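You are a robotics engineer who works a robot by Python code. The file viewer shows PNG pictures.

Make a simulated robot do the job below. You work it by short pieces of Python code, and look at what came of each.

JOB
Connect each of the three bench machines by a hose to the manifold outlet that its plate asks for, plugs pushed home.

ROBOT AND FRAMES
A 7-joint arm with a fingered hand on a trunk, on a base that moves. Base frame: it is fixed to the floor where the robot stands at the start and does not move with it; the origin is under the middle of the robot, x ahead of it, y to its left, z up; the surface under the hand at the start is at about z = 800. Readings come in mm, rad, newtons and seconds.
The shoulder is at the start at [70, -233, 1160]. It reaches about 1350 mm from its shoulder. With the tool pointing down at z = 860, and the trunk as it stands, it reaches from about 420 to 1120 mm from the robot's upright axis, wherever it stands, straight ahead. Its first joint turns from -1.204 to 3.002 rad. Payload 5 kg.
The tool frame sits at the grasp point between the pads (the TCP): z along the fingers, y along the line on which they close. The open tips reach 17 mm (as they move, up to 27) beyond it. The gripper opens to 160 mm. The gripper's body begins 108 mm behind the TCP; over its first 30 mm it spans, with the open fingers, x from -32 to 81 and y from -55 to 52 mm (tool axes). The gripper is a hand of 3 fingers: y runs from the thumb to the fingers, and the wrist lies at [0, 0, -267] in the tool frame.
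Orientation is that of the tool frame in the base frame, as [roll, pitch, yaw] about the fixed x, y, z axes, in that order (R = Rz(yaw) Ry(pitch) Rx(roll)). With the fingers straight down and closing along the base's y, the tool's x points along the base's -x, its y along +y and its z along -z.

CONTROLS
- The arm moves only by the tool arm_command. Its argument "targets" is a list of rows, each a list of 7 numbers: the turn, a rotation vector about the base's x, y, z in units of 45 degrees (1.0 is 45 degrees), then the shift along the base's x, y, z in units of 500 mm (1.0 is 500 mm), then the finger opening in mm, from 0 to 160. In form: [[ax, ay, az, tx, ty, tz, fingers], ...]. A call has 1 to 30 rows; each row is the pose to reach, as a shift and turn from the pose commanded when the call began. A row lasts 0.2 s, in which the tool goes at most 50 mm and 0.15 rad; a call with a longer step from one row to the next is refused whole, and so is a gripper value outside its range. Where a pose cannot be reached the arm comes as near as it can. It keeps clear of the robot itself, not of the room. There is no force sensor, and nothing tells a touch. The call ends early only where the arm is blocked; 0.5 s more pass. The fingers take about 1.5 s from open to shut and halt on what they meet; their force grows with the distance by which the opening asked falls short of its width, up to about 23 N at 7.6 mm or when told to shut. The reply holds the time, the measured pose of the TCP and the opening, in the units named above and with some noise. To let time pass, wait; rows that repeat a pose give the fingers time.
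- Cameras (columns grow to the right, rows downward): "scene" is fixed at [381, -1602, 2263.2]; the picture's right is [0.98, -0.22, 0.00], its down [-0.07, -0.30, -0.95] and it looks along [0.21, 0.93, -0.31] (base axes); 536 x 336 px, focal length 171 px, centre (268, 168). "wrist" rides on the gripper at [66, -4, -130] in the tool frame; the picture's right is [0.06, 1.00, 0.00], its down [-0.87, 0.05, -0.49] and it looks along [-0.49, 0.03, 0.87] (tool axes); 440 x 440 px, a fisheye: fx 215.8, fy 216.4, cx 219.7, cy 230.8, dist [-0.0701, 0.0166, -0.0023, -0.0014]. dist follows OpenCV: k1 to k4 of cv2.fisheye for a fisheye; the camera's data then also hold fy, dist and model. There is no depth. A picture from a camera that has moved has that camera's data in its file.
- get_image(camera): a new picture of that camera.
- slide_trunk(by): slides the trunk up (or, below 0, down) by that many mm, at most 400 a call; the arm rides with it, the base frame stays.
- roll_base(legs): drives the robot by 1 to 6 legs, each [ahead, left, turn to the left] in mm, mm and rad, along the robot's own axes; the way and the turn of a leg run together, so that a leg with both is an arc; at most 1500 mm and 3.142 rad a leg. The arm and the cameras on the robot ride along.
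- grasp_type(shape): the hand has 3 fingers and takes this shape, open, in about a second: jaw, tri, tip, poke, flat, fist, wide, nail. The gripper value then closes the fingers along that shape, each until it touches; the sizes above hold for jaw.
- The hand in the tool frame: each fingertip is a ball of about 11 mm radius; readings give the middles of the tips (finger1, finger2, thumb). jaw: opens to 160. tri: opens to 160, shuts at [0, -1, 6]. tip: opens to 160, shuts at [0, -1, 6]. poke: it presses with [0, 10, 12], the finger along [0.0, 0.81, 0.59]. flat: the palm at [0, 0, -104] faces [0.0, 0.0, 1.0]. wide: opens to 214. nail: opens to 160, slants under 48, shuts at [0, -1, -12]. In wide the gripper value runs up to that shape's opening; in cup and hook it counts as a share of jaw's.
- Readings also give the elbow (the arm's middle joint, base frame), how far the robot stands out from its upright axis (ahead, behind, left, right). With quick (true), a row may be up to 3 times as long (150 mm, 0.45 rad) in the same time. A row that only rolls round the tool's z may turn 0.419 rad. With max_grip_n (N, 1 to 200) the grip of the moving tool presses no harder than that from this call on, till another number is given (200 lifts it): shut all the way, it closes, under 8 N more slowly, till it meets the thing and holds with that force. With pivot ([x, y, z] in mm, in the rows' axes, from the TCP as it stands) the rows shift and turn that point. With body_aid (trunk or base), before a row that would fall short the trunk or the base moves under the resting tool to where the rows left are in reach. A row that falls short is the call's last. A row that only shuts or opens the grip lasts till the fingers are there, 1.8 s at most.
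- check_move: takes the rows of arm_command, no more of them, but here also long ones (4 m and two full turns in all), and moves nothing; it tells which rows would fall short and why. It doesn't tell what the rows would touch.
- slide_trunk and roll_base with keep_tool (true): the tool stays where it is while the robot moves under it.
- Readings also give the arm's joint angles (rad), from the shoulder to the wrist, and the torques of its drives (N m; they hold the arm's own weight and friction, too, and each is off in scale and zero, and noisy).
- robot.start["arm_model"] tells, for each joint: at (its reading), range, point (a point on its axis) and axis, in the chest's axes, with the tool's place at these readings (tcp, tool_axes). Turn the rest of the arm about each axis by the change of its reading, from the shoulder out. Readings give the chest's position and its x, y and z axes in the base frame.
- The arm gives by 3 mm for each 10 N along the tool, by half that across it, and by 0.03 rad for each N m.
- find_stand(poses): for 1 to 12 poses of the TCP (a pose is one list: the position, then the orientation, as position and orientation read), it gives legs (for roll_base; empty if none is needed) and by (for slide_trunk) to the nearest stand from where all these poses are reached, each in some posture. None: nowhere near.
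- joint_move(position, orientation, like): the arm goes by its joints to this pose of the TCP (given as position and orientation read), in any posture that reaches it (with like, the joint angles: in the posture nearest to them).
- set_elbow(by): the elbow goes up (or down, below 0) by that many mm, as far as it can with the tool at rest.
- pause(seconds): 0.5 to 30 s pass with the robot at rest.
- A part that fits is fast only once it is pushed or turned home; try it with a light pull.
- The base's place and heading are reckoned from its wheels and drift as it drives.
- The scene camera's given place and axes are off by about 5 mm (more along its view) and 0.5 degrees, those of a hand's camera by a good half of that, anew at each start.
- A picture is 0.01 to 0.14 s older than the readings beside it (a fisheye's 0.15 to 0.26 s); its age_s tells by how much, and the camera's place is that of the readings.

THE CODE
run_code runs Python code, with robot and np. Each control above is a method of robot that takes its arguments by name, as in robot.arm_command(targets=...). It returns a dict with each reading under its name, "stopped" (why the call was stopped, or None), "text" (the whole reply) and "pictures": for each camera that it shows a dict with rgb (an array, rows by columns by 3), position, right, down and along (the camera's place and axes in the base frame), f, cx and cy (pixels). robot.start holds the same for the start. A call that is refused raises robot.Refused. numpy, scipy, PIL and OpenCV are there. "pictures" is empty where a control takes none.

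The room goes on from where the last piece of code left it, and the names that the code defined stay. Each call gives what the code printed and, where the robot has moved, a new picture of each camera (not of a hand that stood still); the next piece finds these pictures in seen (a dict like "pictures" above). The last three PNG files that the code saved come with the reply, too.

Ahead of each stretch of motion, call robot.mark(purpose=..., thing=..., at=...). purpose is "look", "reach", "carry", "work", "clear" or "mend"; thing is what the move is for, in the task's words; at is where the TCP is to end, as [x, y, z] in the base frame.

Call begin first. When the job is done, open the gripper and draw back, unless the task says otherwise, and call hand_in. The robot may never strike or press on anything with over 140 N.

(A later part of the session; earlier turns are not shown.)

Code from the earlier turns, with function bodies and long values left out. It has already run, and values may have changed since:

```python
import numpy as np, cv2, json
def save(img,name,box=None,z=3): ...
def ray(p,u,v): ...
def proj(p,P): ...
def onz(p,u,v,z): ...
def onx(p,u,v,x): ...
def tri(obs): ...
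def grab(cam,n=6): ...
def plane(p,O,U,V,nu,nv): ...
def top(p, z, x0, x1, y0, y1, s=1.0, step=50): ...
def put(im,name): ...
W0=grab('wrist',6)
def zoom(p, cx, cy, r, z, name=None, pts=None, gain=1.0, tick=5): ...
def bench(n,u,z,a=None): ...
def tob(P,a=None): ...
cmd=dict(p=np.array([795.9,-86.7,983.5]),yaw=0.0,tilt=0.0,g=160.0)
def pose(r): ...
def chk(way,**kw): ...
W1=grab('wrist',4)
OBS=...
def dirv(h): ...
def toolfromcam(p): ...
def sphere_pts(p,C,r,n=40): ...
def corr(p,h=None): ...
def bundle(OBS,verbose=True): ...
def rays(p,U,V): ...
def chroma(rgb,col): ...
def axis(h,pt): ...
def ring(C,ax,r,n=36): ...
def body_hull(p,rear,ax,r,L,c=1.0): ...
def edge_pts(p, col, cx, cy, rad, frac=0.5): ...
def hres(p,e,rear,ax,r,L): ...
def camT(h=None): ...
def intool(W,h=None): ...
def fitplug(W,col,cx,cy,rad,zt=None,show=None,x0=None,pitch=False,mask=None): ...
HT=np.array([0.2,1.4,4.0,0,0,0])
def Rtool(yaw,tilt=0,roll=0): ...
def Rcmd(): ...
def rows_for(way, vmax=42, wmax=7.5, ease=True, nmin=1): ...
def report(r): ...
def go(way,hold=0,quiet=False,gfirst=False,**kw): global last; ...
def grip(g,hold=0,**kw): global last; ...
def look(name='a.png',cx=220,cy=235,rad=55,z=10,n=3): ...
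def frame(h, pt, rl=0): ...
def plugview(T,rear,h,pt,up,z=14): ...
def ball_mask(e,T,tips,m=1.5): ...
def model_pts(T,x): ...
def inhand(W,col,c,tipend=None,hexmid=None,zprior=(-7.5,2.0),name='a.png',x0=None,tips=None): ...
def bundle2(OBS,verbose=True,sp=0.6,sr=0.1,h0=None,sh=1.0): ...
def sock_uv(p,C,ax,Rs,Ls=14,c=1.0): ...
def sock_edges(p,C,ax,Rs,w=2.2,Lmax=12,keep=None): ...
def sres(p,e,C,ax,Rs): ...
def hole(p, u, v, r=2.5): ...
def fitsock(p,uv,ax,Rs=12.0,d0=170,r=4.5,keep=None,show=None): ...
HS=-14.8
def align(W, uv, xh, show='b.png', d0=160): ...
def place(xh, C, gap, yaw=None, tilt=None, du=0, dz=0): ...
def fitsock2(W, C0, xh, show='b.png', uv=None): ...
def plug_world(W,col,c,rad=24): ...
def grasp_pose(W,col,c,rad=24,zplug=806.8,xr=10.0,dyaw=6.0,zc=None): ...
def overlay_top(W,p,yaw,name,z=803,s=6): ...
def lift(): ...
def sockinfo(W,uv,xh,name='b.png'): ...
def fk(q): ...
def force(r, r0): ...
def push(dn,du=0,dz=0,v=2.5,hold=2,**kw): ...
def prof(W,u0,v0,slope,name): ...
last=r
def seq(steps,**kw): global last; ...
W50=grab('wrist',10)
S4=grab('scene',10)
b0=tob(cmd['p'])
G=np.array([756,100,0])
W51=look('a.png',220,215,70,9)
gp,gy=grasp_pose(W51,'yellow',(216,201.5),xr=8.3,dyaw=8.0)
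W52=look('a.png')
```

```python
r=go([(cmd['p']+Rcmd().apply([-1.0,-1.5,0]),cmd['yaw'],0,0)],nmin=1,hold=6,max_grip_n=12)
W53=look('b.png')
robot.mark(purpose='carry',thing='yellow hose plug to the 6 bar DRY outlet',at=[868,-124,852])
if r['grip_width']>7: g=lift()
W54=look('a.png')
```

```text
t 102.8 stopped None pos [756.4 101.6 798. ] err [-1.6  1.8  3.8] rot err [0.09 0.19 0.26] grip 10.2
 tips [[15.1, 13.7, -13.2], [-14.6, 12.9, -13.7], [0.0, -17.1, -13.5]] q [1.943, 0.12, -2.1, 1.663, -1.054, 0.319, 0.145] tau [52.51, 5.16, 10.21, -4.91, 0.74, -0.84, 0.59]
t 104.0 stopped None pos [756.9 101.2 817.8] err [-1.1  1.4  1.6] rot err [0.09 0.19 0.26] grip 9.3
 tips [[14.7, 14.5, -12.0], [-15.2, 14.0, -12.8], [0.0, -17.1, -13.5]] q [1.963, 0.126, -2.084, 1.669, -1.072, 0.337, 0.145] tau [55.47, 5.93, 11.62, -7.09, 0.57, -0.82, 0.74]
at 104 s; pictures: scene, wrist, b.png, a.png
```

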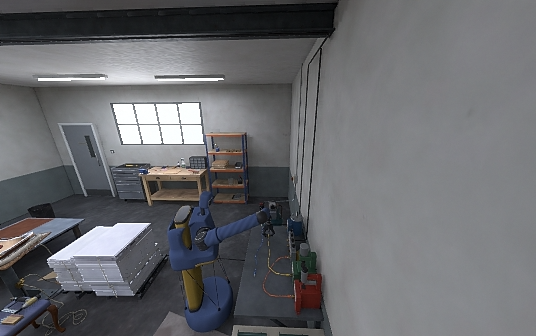

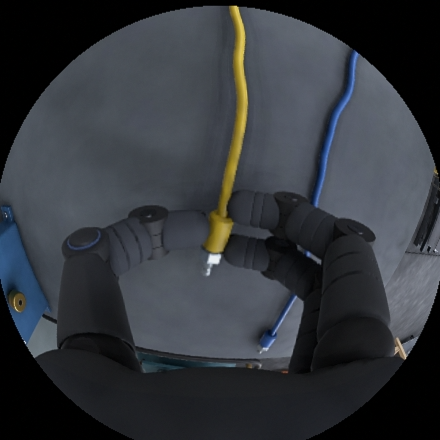

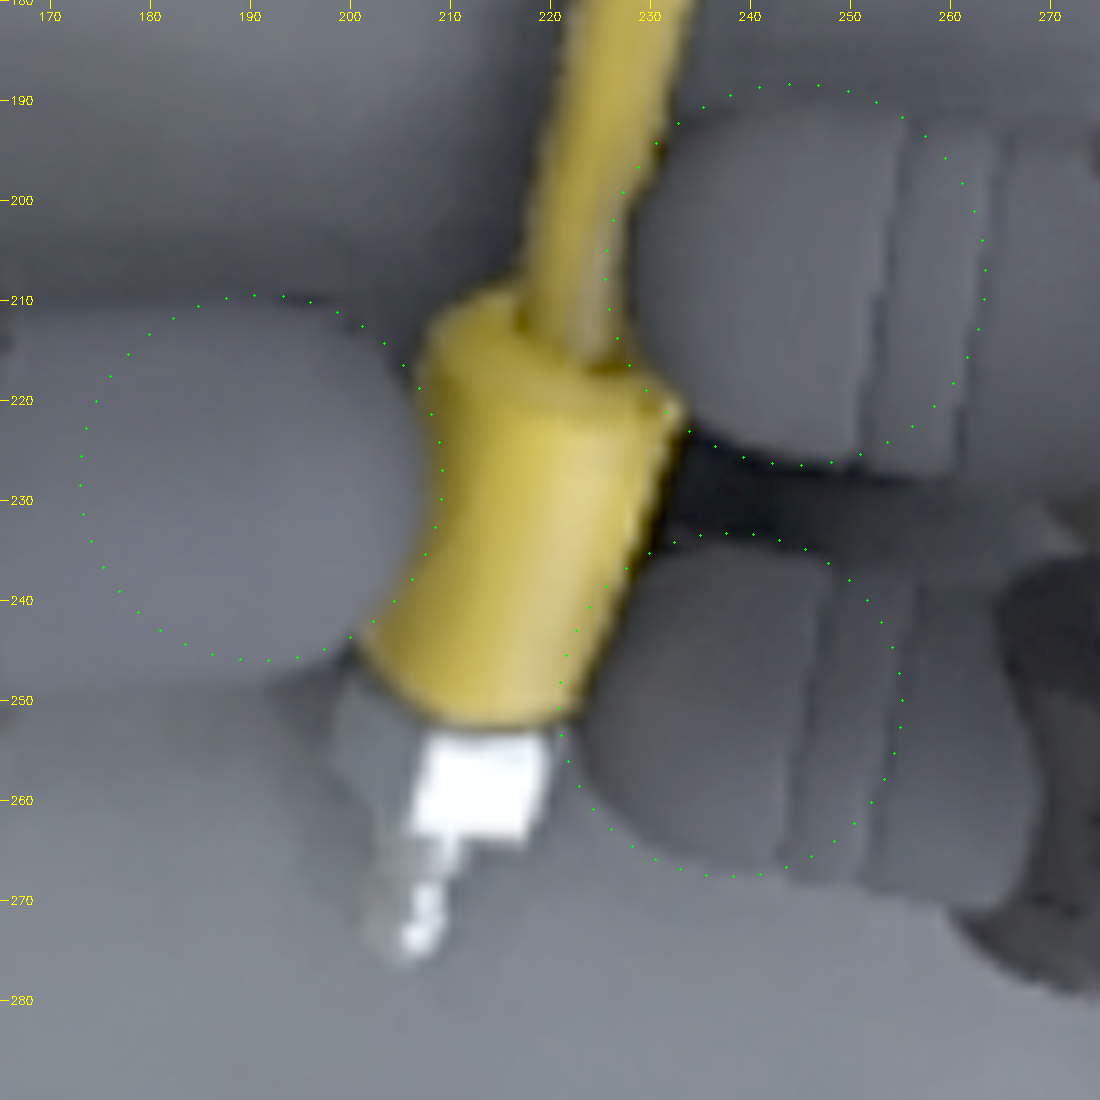

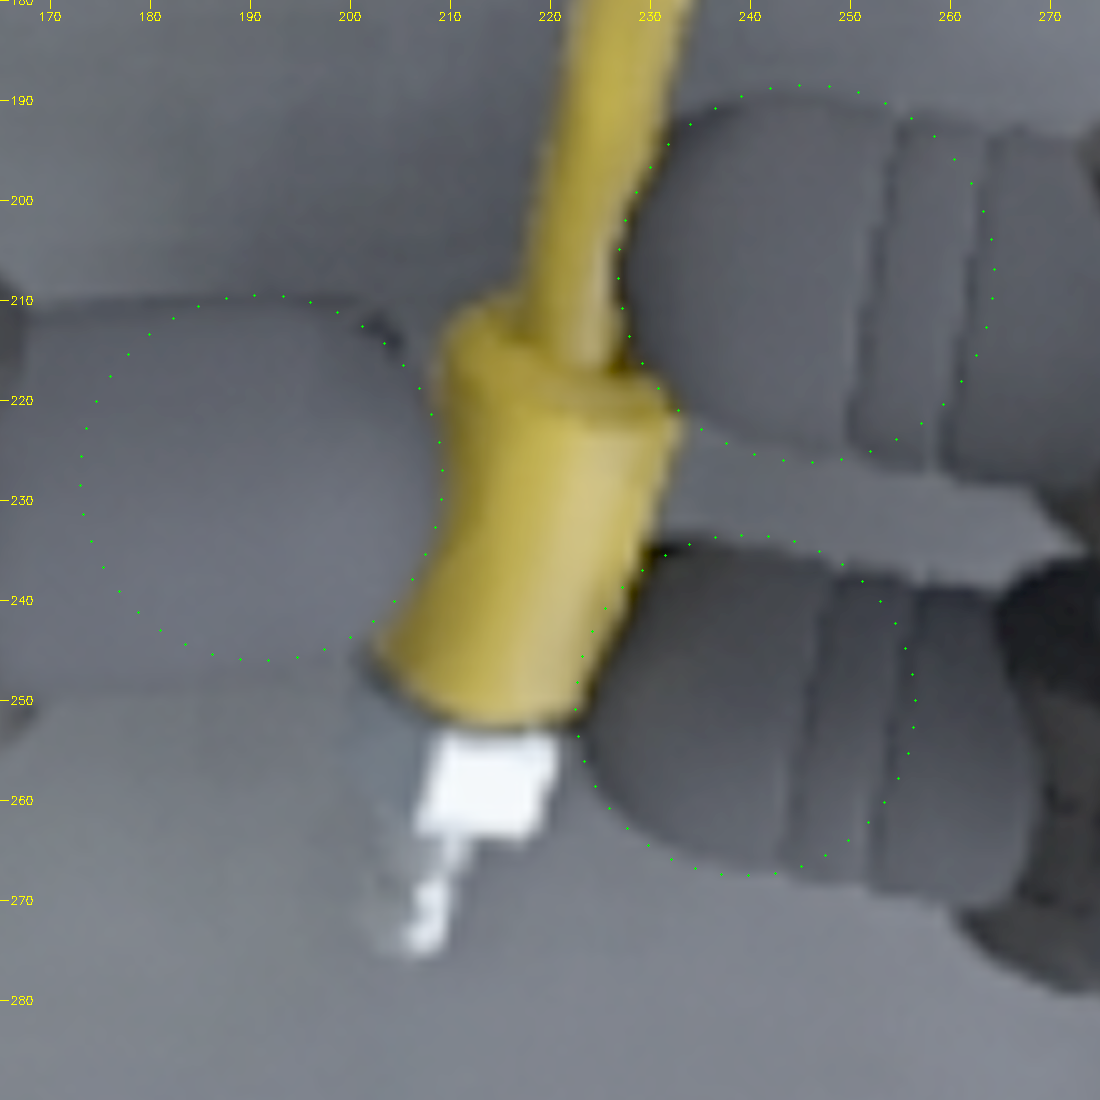

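```python
yaw=HS+10.5
M=bench(925.5,105.3,856)
pre=M-14*dirv(HS)-Rtool(yaw).apply([-40.5,-7.3,-7.5]); print(tob(pre))
r=go([(bench(745,245,846),58,0,0),(bench(825,128,850),10,0,0),(pre,yaw,0,0)],vmax=22,wmax=7,hold=2)
W55=look('a.png',215,255,55,11,n=5)
save(W55['rgb'][::-1,::-1],'b.png',None,2.5)
```

```text
[870.34890074 104.90470637 848.5       ]
t 107.5 stopped None pos [ 865.5 -124.5  850.5] err [-2.3 -0.6  2. ] rot err [-0.08  0.12  0.03] grip 9.3
 tips [[14.7, 14.5, -12.0], [-15.2, 14.0, -12.8], [0.0, -17.1, -13.5]] q [1.922, 0.422, -2.039, 1.527, -1.26, 0.325, 1.157] tau [59.83, -1.86, 13.39, -6.06, 0.44, -0.86, 0.83]
at 108 s; pictures: scene, wrist, a.png, b.png
```

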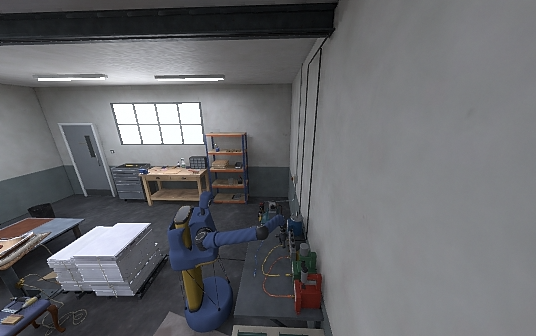

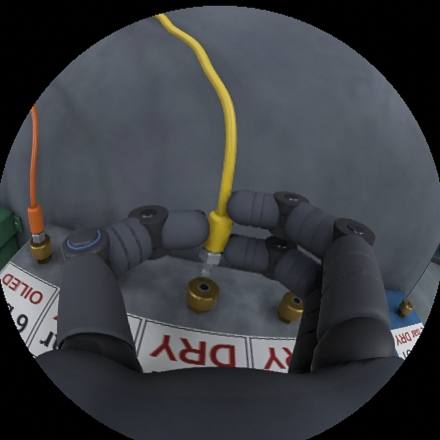

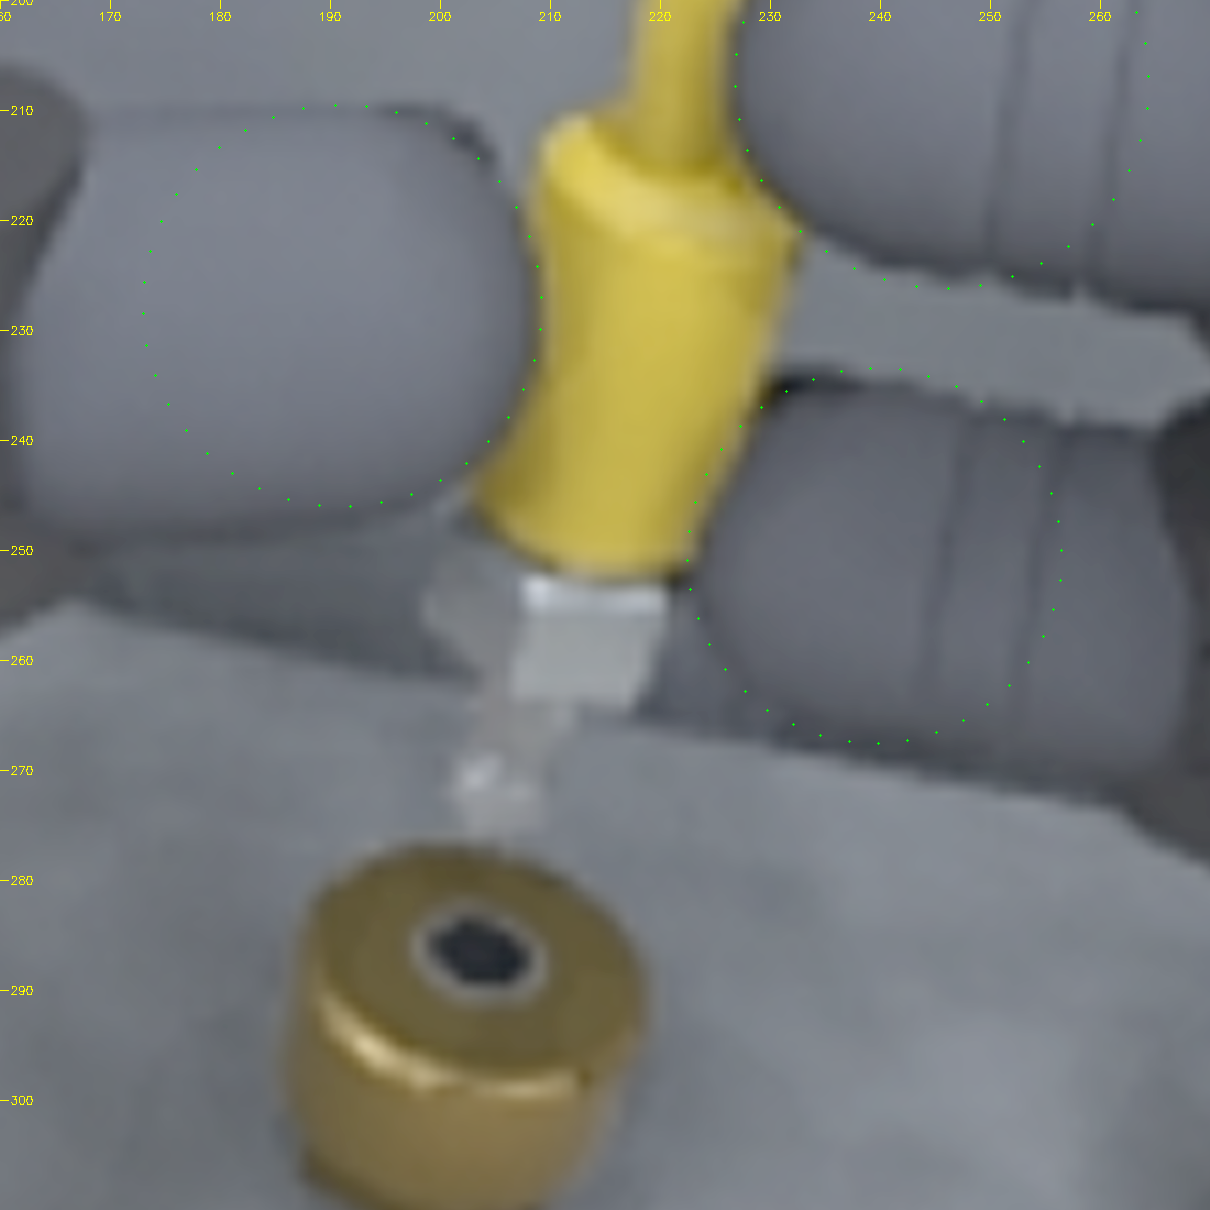

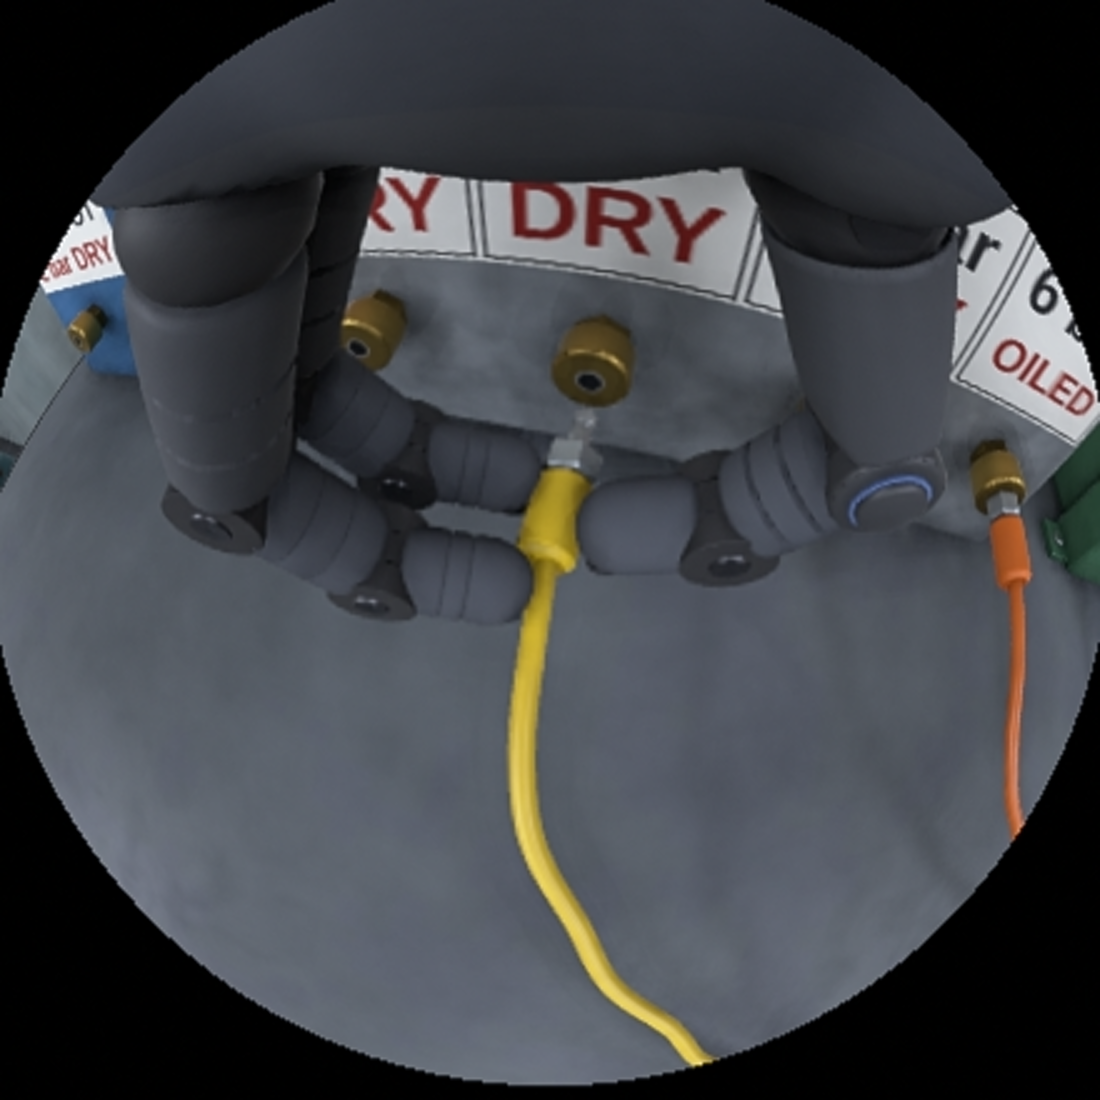

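```python
xh,tipT,_=inhand(W55,'yellow',(218,234),tipend=(204.7,276.2),hexmid=(210.3,263.6),zprior=(-7.8,1.0),x0=[7,0,-7,189,0])
o,d,Dd=sockinfo(W55,(203.7,286.5),xh)
print(tob(np.array(last['position'])-cmd['p']).round(1))
```

```text
rear [ 7.1  1.5 -6.7] dir,pitch(+ = tip down) [191.4  -2.1] sd [0.5 0.1 0.8 0.3 0.7] tip [-40.4  -8.   -8.5] n 35 res 0.36 [[204.8, 276.2], [209.5, 263.6]]
uv [203.68 286.59] size D 168.0 res 0.09 err [-2.3 -1.3  1.9]
165.0 tip-sock [-12.   -1.5  -0.8] cmd coords [923.6 106.1 857.8] meas coords [921.2 104.8 859.8]
168.0 tip-sock [-14.1  -1.8   1.3] cmd coords [925.6 106.4 855.7] meas coords [923.3 105.1 857.6]
171.0 tip-sock [-16.2  -2.1   3.4] cmd coords [927.7 106.7 853.5] meas coords [925.4 105.4 855.5]
[-2.1 -1.2  2. ]
at 108 s; pictures: a.png, b.png
```

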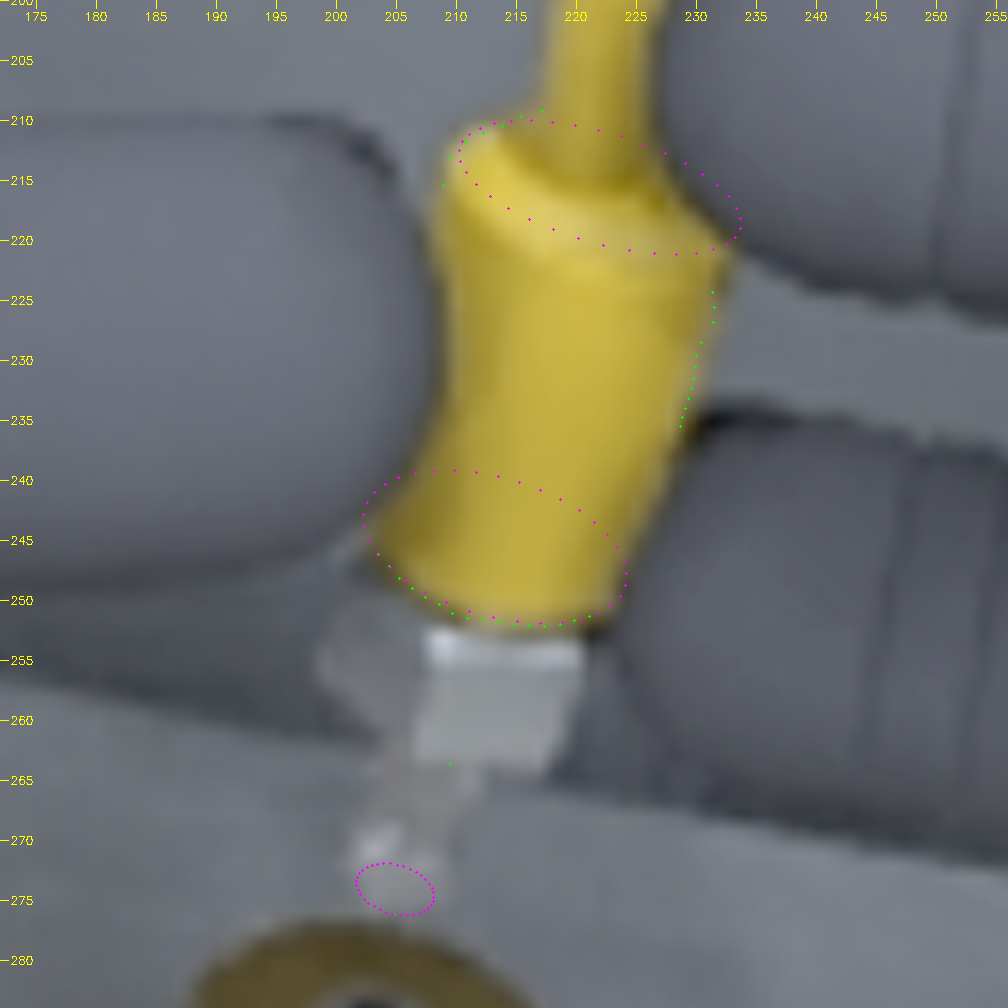

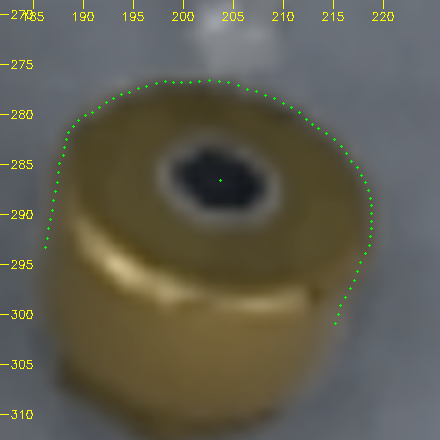

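```python
C=o+d*166.9
w=place(xh,C,1.5,yaw=HS+11.2,tilt=-1.0)
robot.mark(purpose='work',thing='yellow plug into the 6 bar DRY outlet',at=[float(v) for v in w[0]+16*dirv(HS)])
r=go([w],vmax=5,ease=False,hold=2); r_free=last
W56=look('a.png',210,262,32,18,n=5)
print(proj(intool(W56,HT),tipT),proj(intool(W56,HT),tipT+1.5*axis(xh[3],0)))
```

```text
t 108.6 stopped None pos [ 879.5 -125.2  850.6] err [0.1 0.6 1.9] rot err [ 0.04  0.03 -0.04] grip 9.3
 tips [[14.7, 14.5, -12.0], [-15.2, 14.0, -12.8], [0.0, -17.1, -13.5]] q [1.915, 0.403, -2.046, 1.471, -1.269, 0.356, 1.11] tau [59.59, -1.3, 12.97, -4.54, 0.4, -1.08, 0.81]
[204.94748754 274.11261394] [204.50700043 275.59274128]
at 109 s; pictures: scene, wrist, a.png
```

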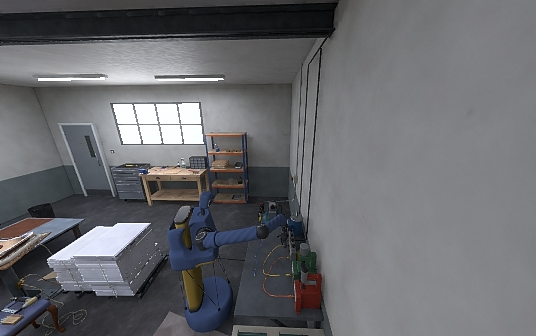

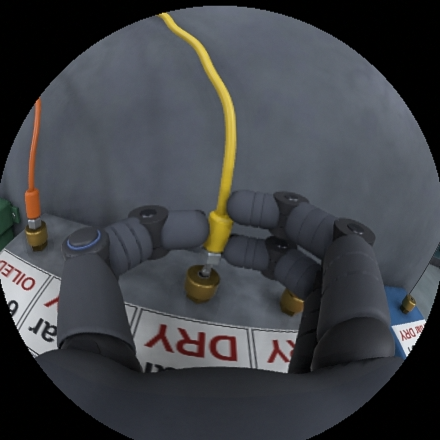

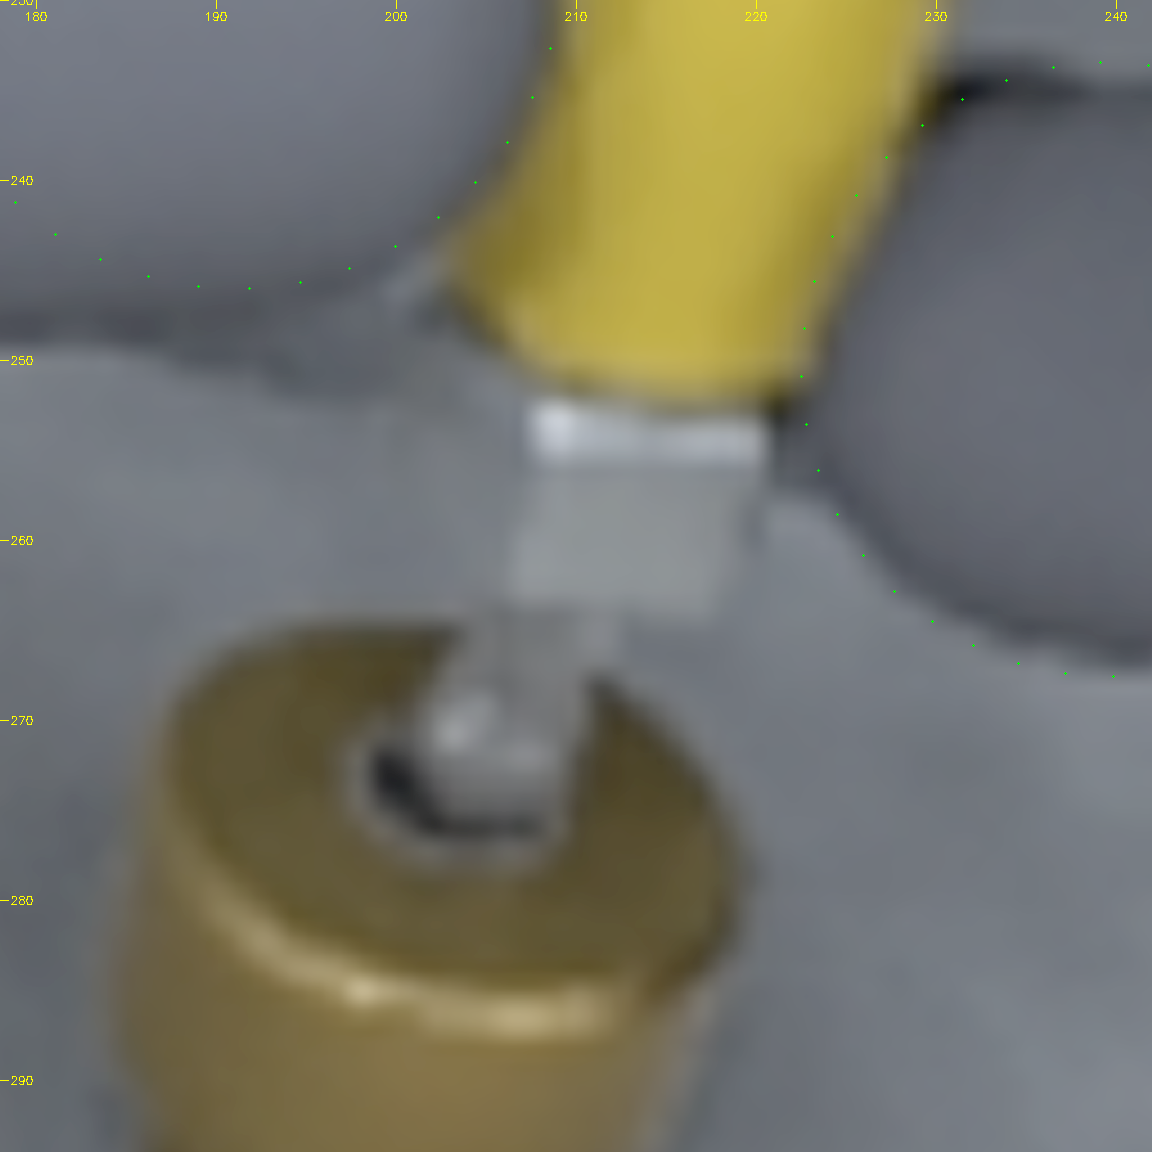

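```python
p0=cmd['p'].copy()
r=go([(p0+bench(0.3,-1.2,0,HS),cmd['yaw'],cmd['tilt'],0),(p0+bench(5.5,-1.1,0,HS),cmd['yaw'],cmd['tilt'],0)],vmax=1.7,ease=False,hold=1); F=force(r,r_free)
W57=look('a.png',210,258,32,18)
```

```text
t 110.1 stopped None pos [ 882.9 -128.5  850.1] err [-1.6 -0.2  1.4] rot err [-0.14  0.15  0.02] grip 8.0
 tips [[14.7, 14.8, -11.0], [-15.2, 14.0, -12.8], [0.0, -17.1, -13.5]] q [1.913, 0.403, -2.049, 1.461, -1.271, 0.356, 1.1] tau [60.53, 0.29, 12.31, -7.6, 0.66, -1.54, 0.9]
 force (n,u,z) [2.2 0.1 1.1]
at 110 s; pictures: scene, wrist, a.png
```

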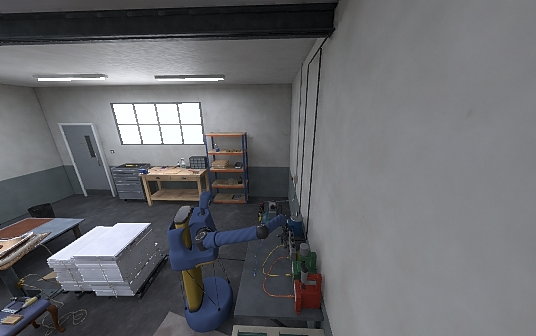

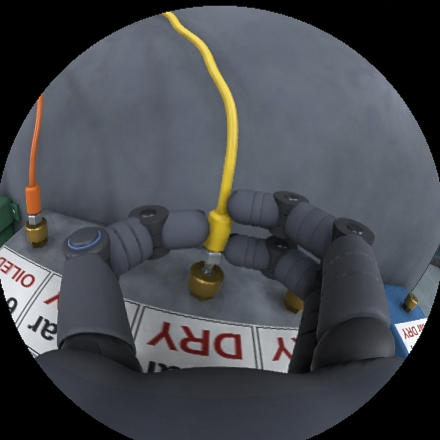

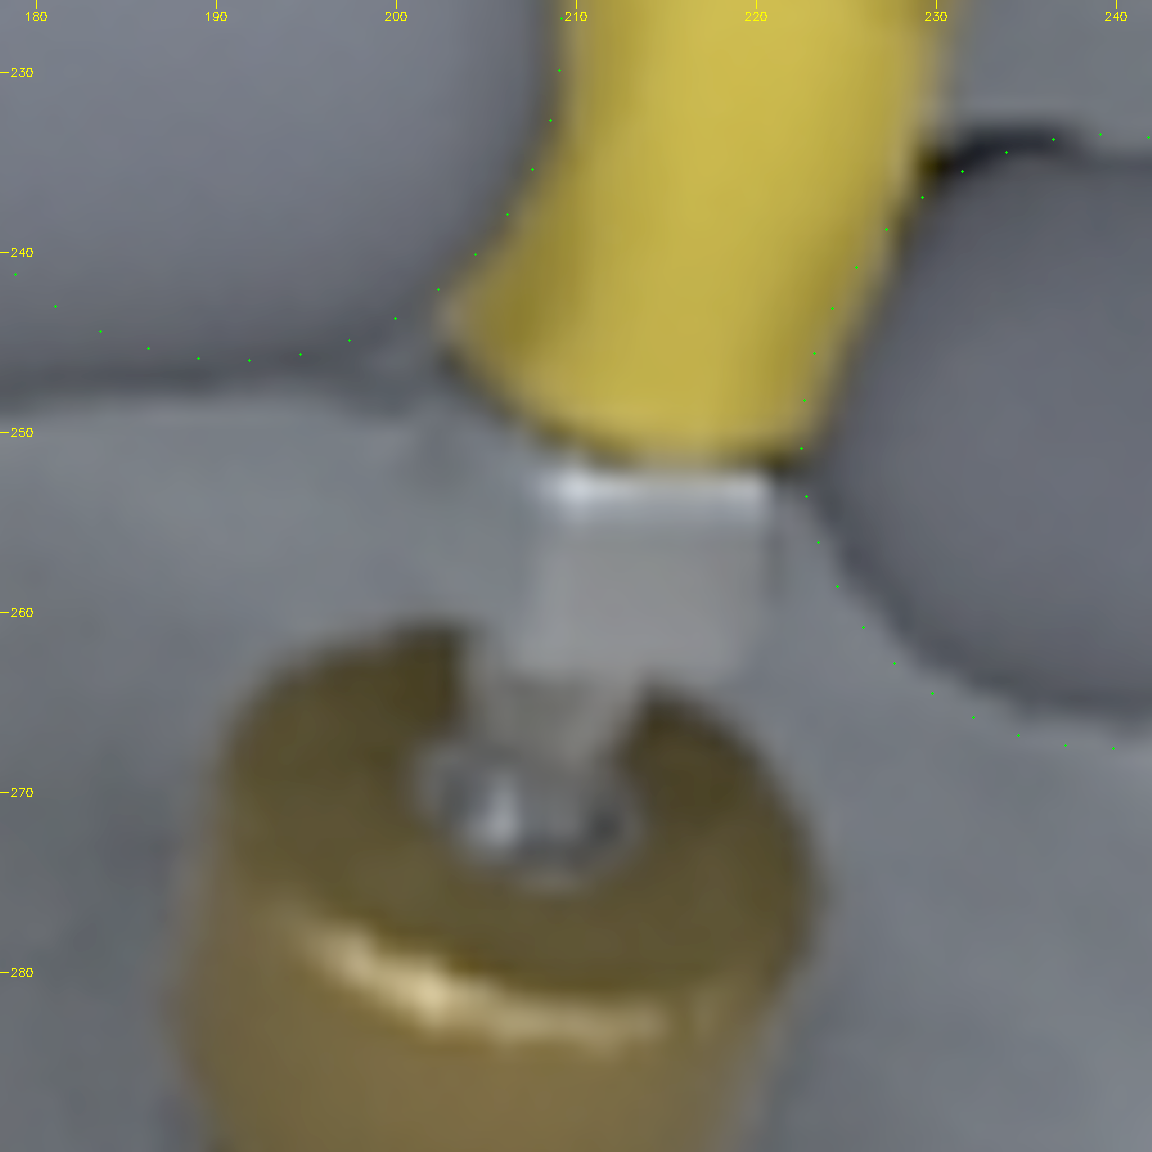

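```python
def seq(steps,du=0,dz=0,**kw):
    global last
    p0=cmd['p'].copy()
    r=robot.arm_command(targets=[[0,0,0]+[float(v) for v in bench(s_,du,dz,HS)/500]+[0.0] for s_ in steps],**kw); last=r
    cmd['p']=p0+bench(steps[-1],du,dz,HS); report(r); return force(r,r_free)
F=seq([1.5,3,5,8,11,14,16.5,18.5,20.5,20.5,20.5],du=0.4,max_grip_n=20)
W58=look('a.png',212,245,40,14,n=5)
```

```text
t 112.4 stopped None pos [ 894.5 -129.7  849.5] err [-9.9  3.4  0.8] rot err [-0.21 -0.01  0.19] grip 6.6
 tips [[14.7, 14.8, -11.0], [-15.2, 14.0, -12.8], [0.2, -16.6, -14.3]] q [1.915, 0.384, -2.072, 1.417, -1.26, 0.375, 1.07] tau [68.47, 9.71, 10.07, -24.74, 2.62, -6.45, 0.62]
 force (n,u,z) [23.1 -0.5  6.6]
at 112 s; pictures: scene, wrist, a.png
```

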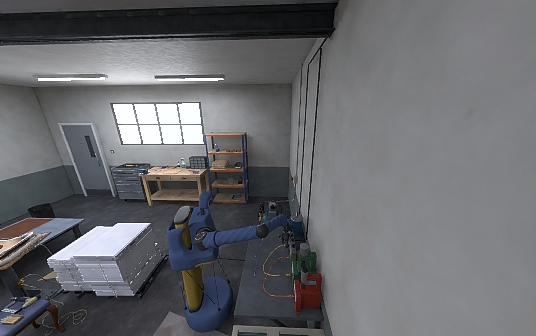

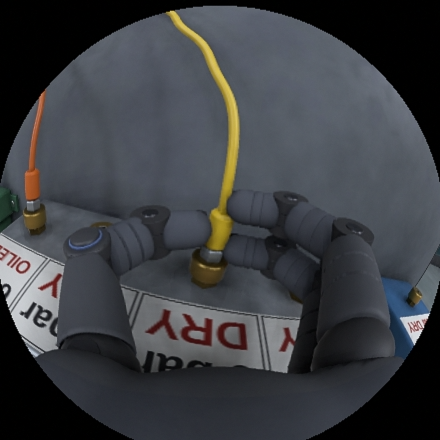

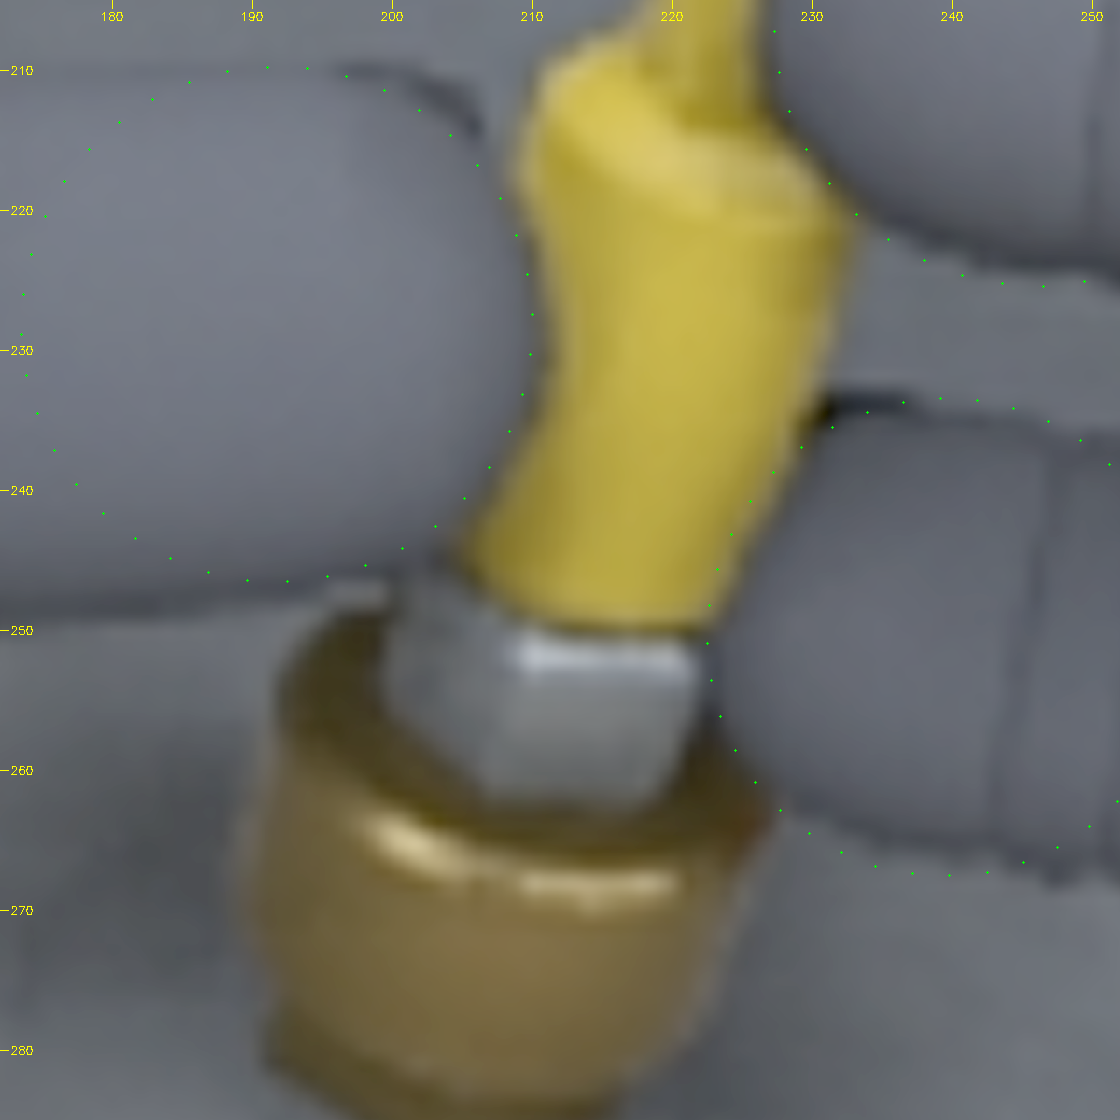

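```python
F=seq([-3,-7,-10.5,-13.5,-13.5,-13.5])
W59=look('a.png',212,245,40,14,n=6)
S5=grab('scene',10)
put(top(S5,805,450,1050,-800,400,1.15,100),'b.png')
# blue inlet and blue left plug from earlier views
OBS['blue']=[('W51',21.3,274.1),('W54',*hole(W54,19,301,2.5)),('W56',*hole(W56,411.5,301.5,1.8))]
print(OBS['blue'])
put(np.hstack([zoom(W59,416,295,14,15,gain=1.4),zoom(W54,19,301,14,15,gain=1.4),zoom(W55,411,337,26,210/26,gain=1.2)[::-1,::-1]]),'c.png')
```

```text
t 113.7 stopped None pos [ 891.8 -132.4  850.8] err [ 0.5 -2.7  2.1] rot err [-0.2   0.16 -0.04] grip 6.6
 tips [[15.3, 13.4, -11.3], [-15.2, 14.0, -12.8], [0.2, -16.6, -14.3]] q [1.918, 0.393, -2.063, 1.436, -1.265, 0.37, 1.084] tau [57.44, -3.41, 11.4, 0.93, -0.94, 0.88, 0.57]
 force (n,u,z) [-8.6 -1.6 -1.1]
[('W51', 21.3, 274.1), ('W54', np.float64(19.992142062380374), np.float64(302.2115241014366)), ('W56', np.float64(411.59635478079286), np.float64(299.12906093810807))]
at 114 s; pictures: scene, wrist, a.png, b.png, c.png
```

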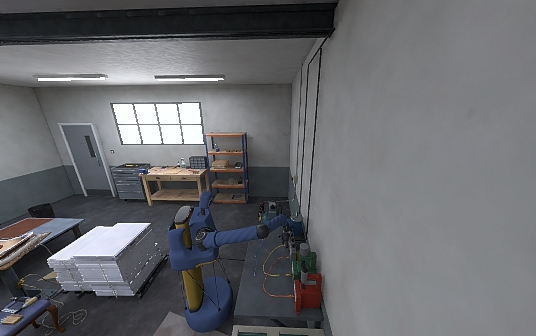

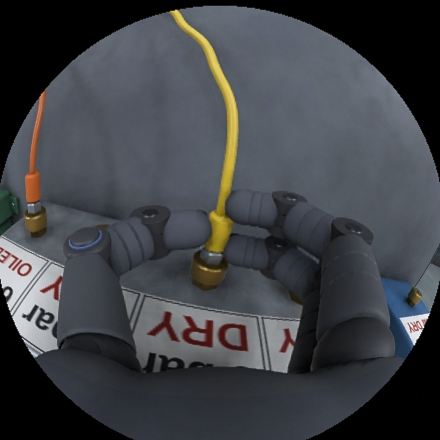

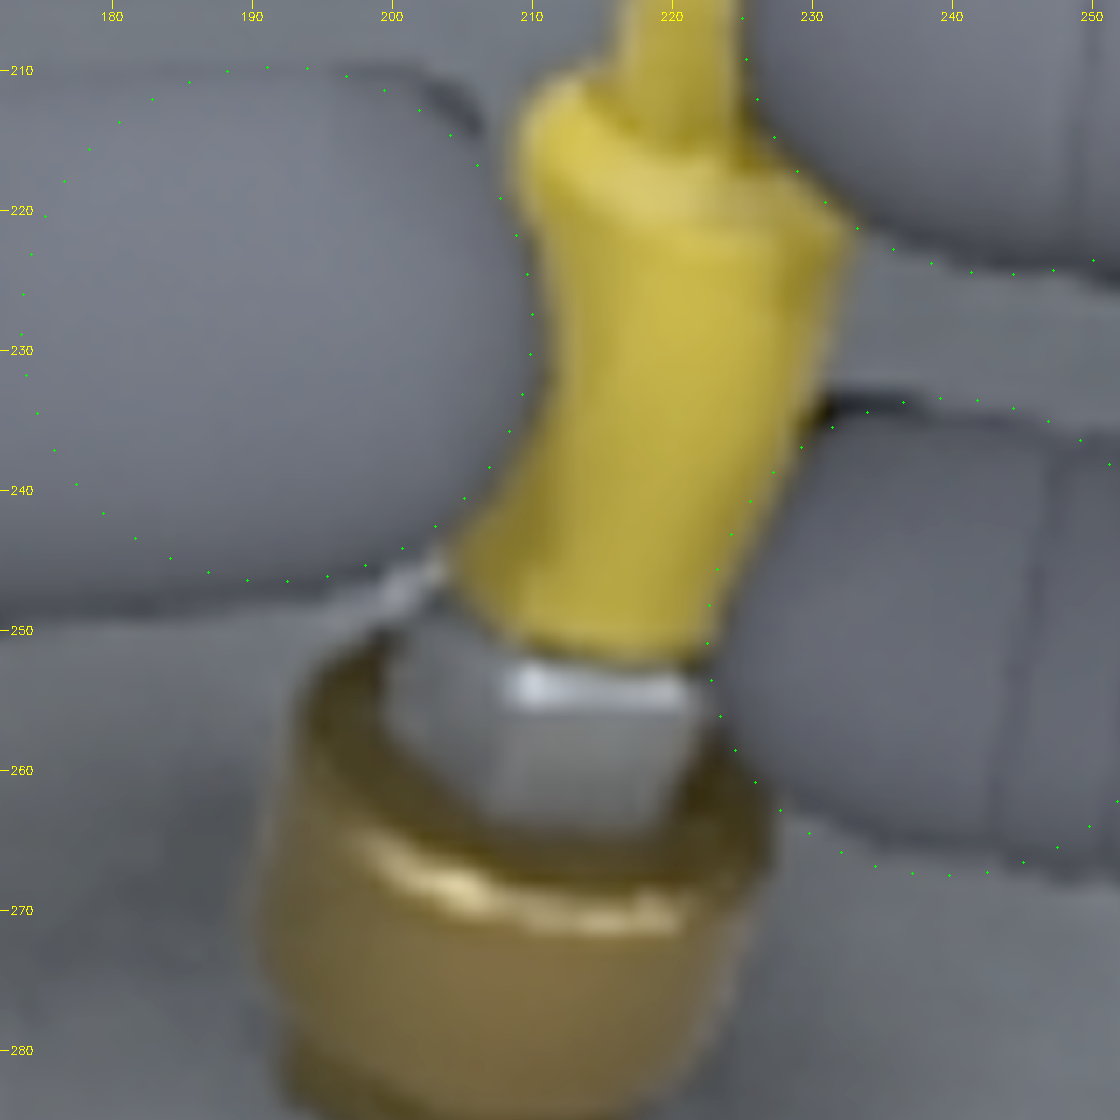

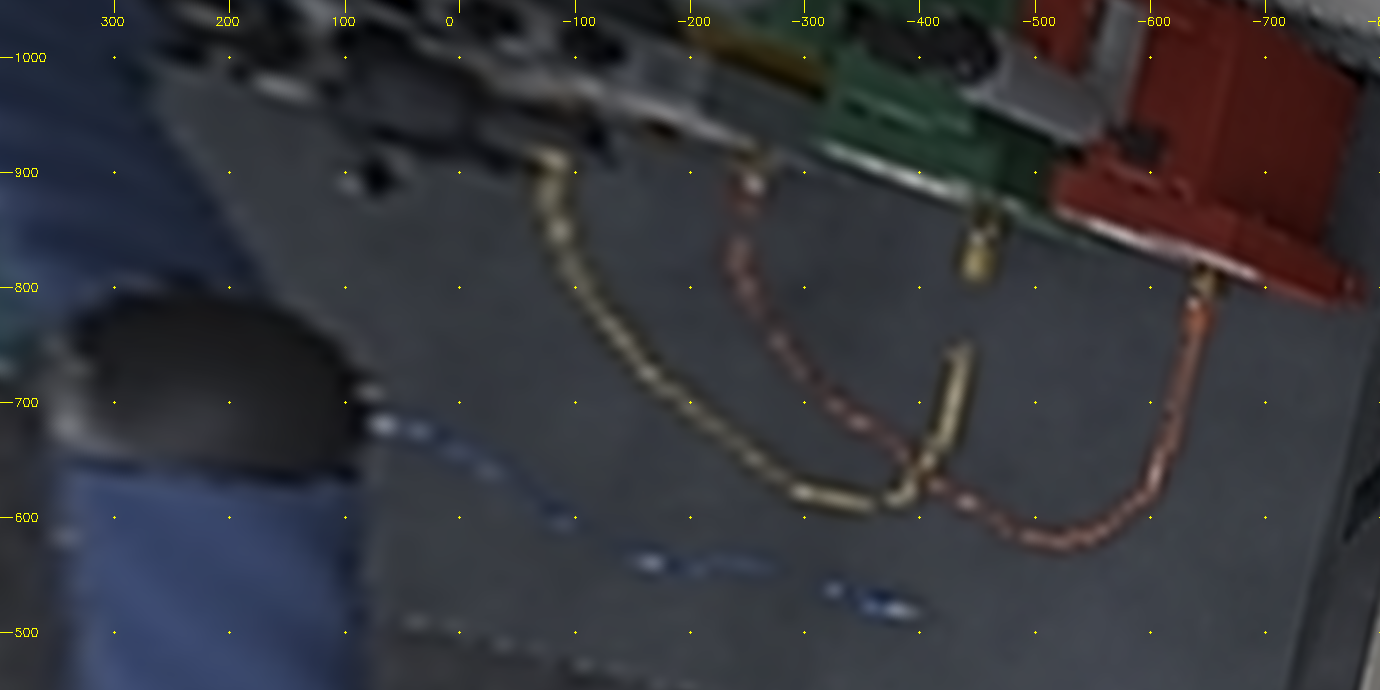

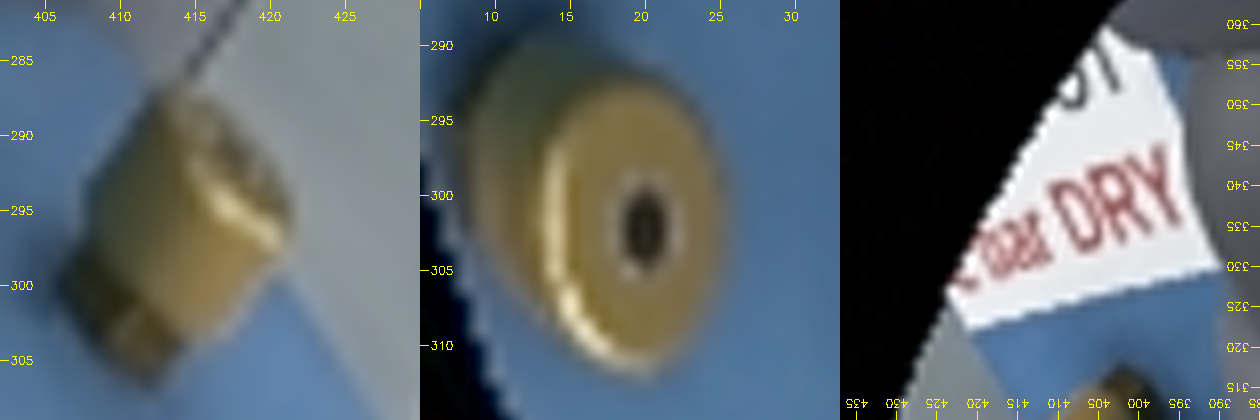

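```python
OBS['blue']=[('W51',21.3,274.1),('W54',20.0,302.2),('W59',417.8,291.3)]
HE,X,V=bundle2(OBS,verbose=False)
for k in('red','green','o4','o2','o1','blue'): print(k,tob(X[k]).round(1))
put(np.vstack([top(corr(W0,HE),806.8,670,760,220,330,8,20),top(corr(W51,HE),806.8,670,760,220,330,8,20)]),'a.png')
```

```text
red [ 921.3 -449.8  861. ]
green [ 922.  -260.   860.1]
o4 [920.6 -55.2 861.1]
o2 [919.1 104.4 862.9]
o1 [920.4 184.2 861.9]
blue [920.5 401.5 860.1]
at 114 s; pictures: a.png
```

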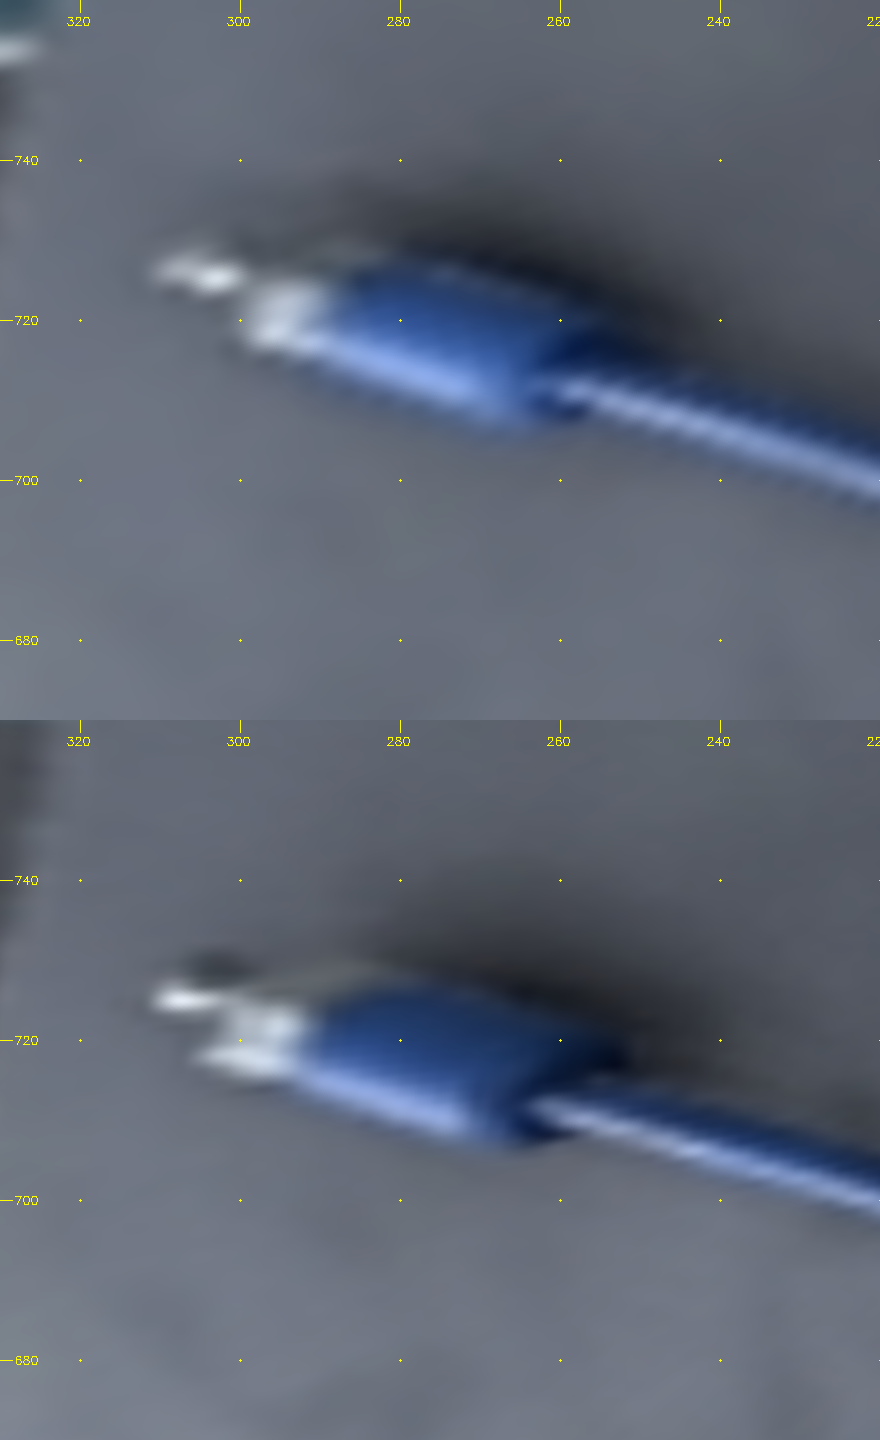

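```python
robot.mark(purpose='clear',thing='yellow plug in the 6 bar DRY outlet',at=[float(v) for v in cmd['p']+[0,0,26]])
r=go([(cmd['p']+bench(3,0,0,HS),cmd['yaw'],cmd['tilt'],30)],nmin=1,hold=1,max_grip_n=200,quiet=True)
Wo2=grab('wrist',5)
b0=tob(cmd['p']); G=np.array([716,267,0])
way=[(bench(b0[0]-5,b0[1],b0[2]+26),cmd['yaw'],-1,30),(bench(800,215,895),20,0,28),([G[0]+8,G[1]-14,862],74,0,25),([G[0],G[1],838],82,0,25)]
chk(way+[([G[0],G[1],795],82,0,25),(bench(760,410,850),30,0,0),(bench(900,401,850),-5,0,0)])
robot.mark(purpose='reach',thing='blue hose, left plug',at=[716,267,798])
r=go(way,hold=2)
W60=look('a.png',220,215,70,9)
```

```text
Traceback (most recent call last):
  File "code88", line 7, in <module>
    chk(way+[([G[0],G[1],795],82,0,25),(bench(760,410,850),30,0,0),(bench(900,401,850),-5,0,0)])
    ~~~^^^^^^^^^^^^^^^^^^^^^^^^^^^^^^^^^^^^^^^^^^^^^^^^^^^^^^^^^^^^^^^^^^^^^^^^^^^^^^^^^^^^^^^^^
  File "code5", line 47, in chk
    rows,Q=rows_for(way,**kw); print(len(rows),robot.check_move(targets=rows)['text'].split('\n')[0:3])
                                               ~~~~~~~~~~~~~~~~^^^^^^^^^^^^^^
Refused: the rows must be a list of 1 to 30 entries
at 115 s; pictures: scene, wrist
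```

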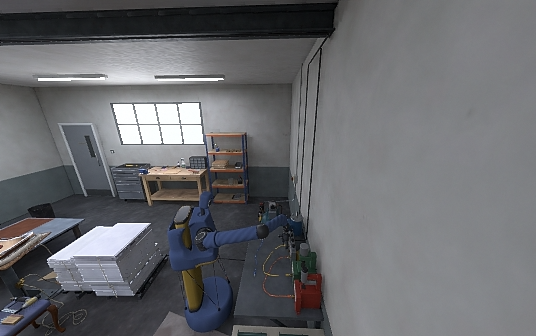

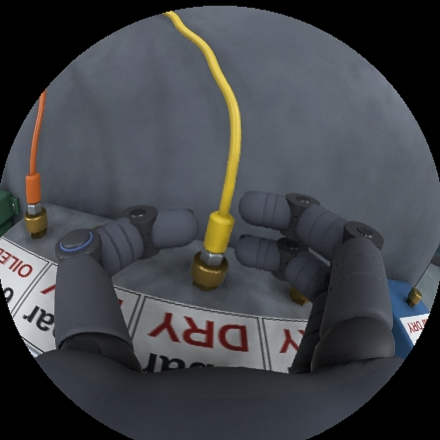

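```python
def chk2(way):
    R0=Rcmd(); rows=[[float(v) for v in np.r_[(Rtool(w[1],w[2])*R0.inv()).as_rotvec()/(np.pi/4),(np.array(w[0])-cmd['p'])/500,w[3]]] for w in way]
    t=robot.check_move(targets=rows)['text']; print(t); return 'every row is in reach' in t
ok=chk2(way+[([G[0],G[1],795],82,0,25),(bench(760,410,850),30,0,0),(bench(900,401,850),-5,0,0)])
if ok:
    robot.mark(purpose='reach',thing='blue hose, left plug',at=[716,267,798])
    r=go(way,hold=2)
    W60=look('a.png',220,215,70,9)
```

```text
every row is in reach
fingertips at the last pose, as now bent (base frame): [[959.0, 181.0, 864.0], [989.0, 178.0, 864.0], [970.0, 126.0, 865.0]]
t 118.7 stopped None pos [714.4 267.5 837.6] err [-1.6  0.5 -0.4] rot err [-0.08 -0.14  0.02] grip 26.7
 tips [[15.1, 23.8, -11.6], [-15.0, 23.7, -11.6], [-0.2, -24.9, -13.6]] q [1.997, -0.136, -2.046, 1.529, -1.047, 0.429, 0.25] tau [55.16, 14.88, 11.44, -7.9, 0.46, -0.97, 0.68]
at 119 s; pictures: scene, wrist, a.png
```

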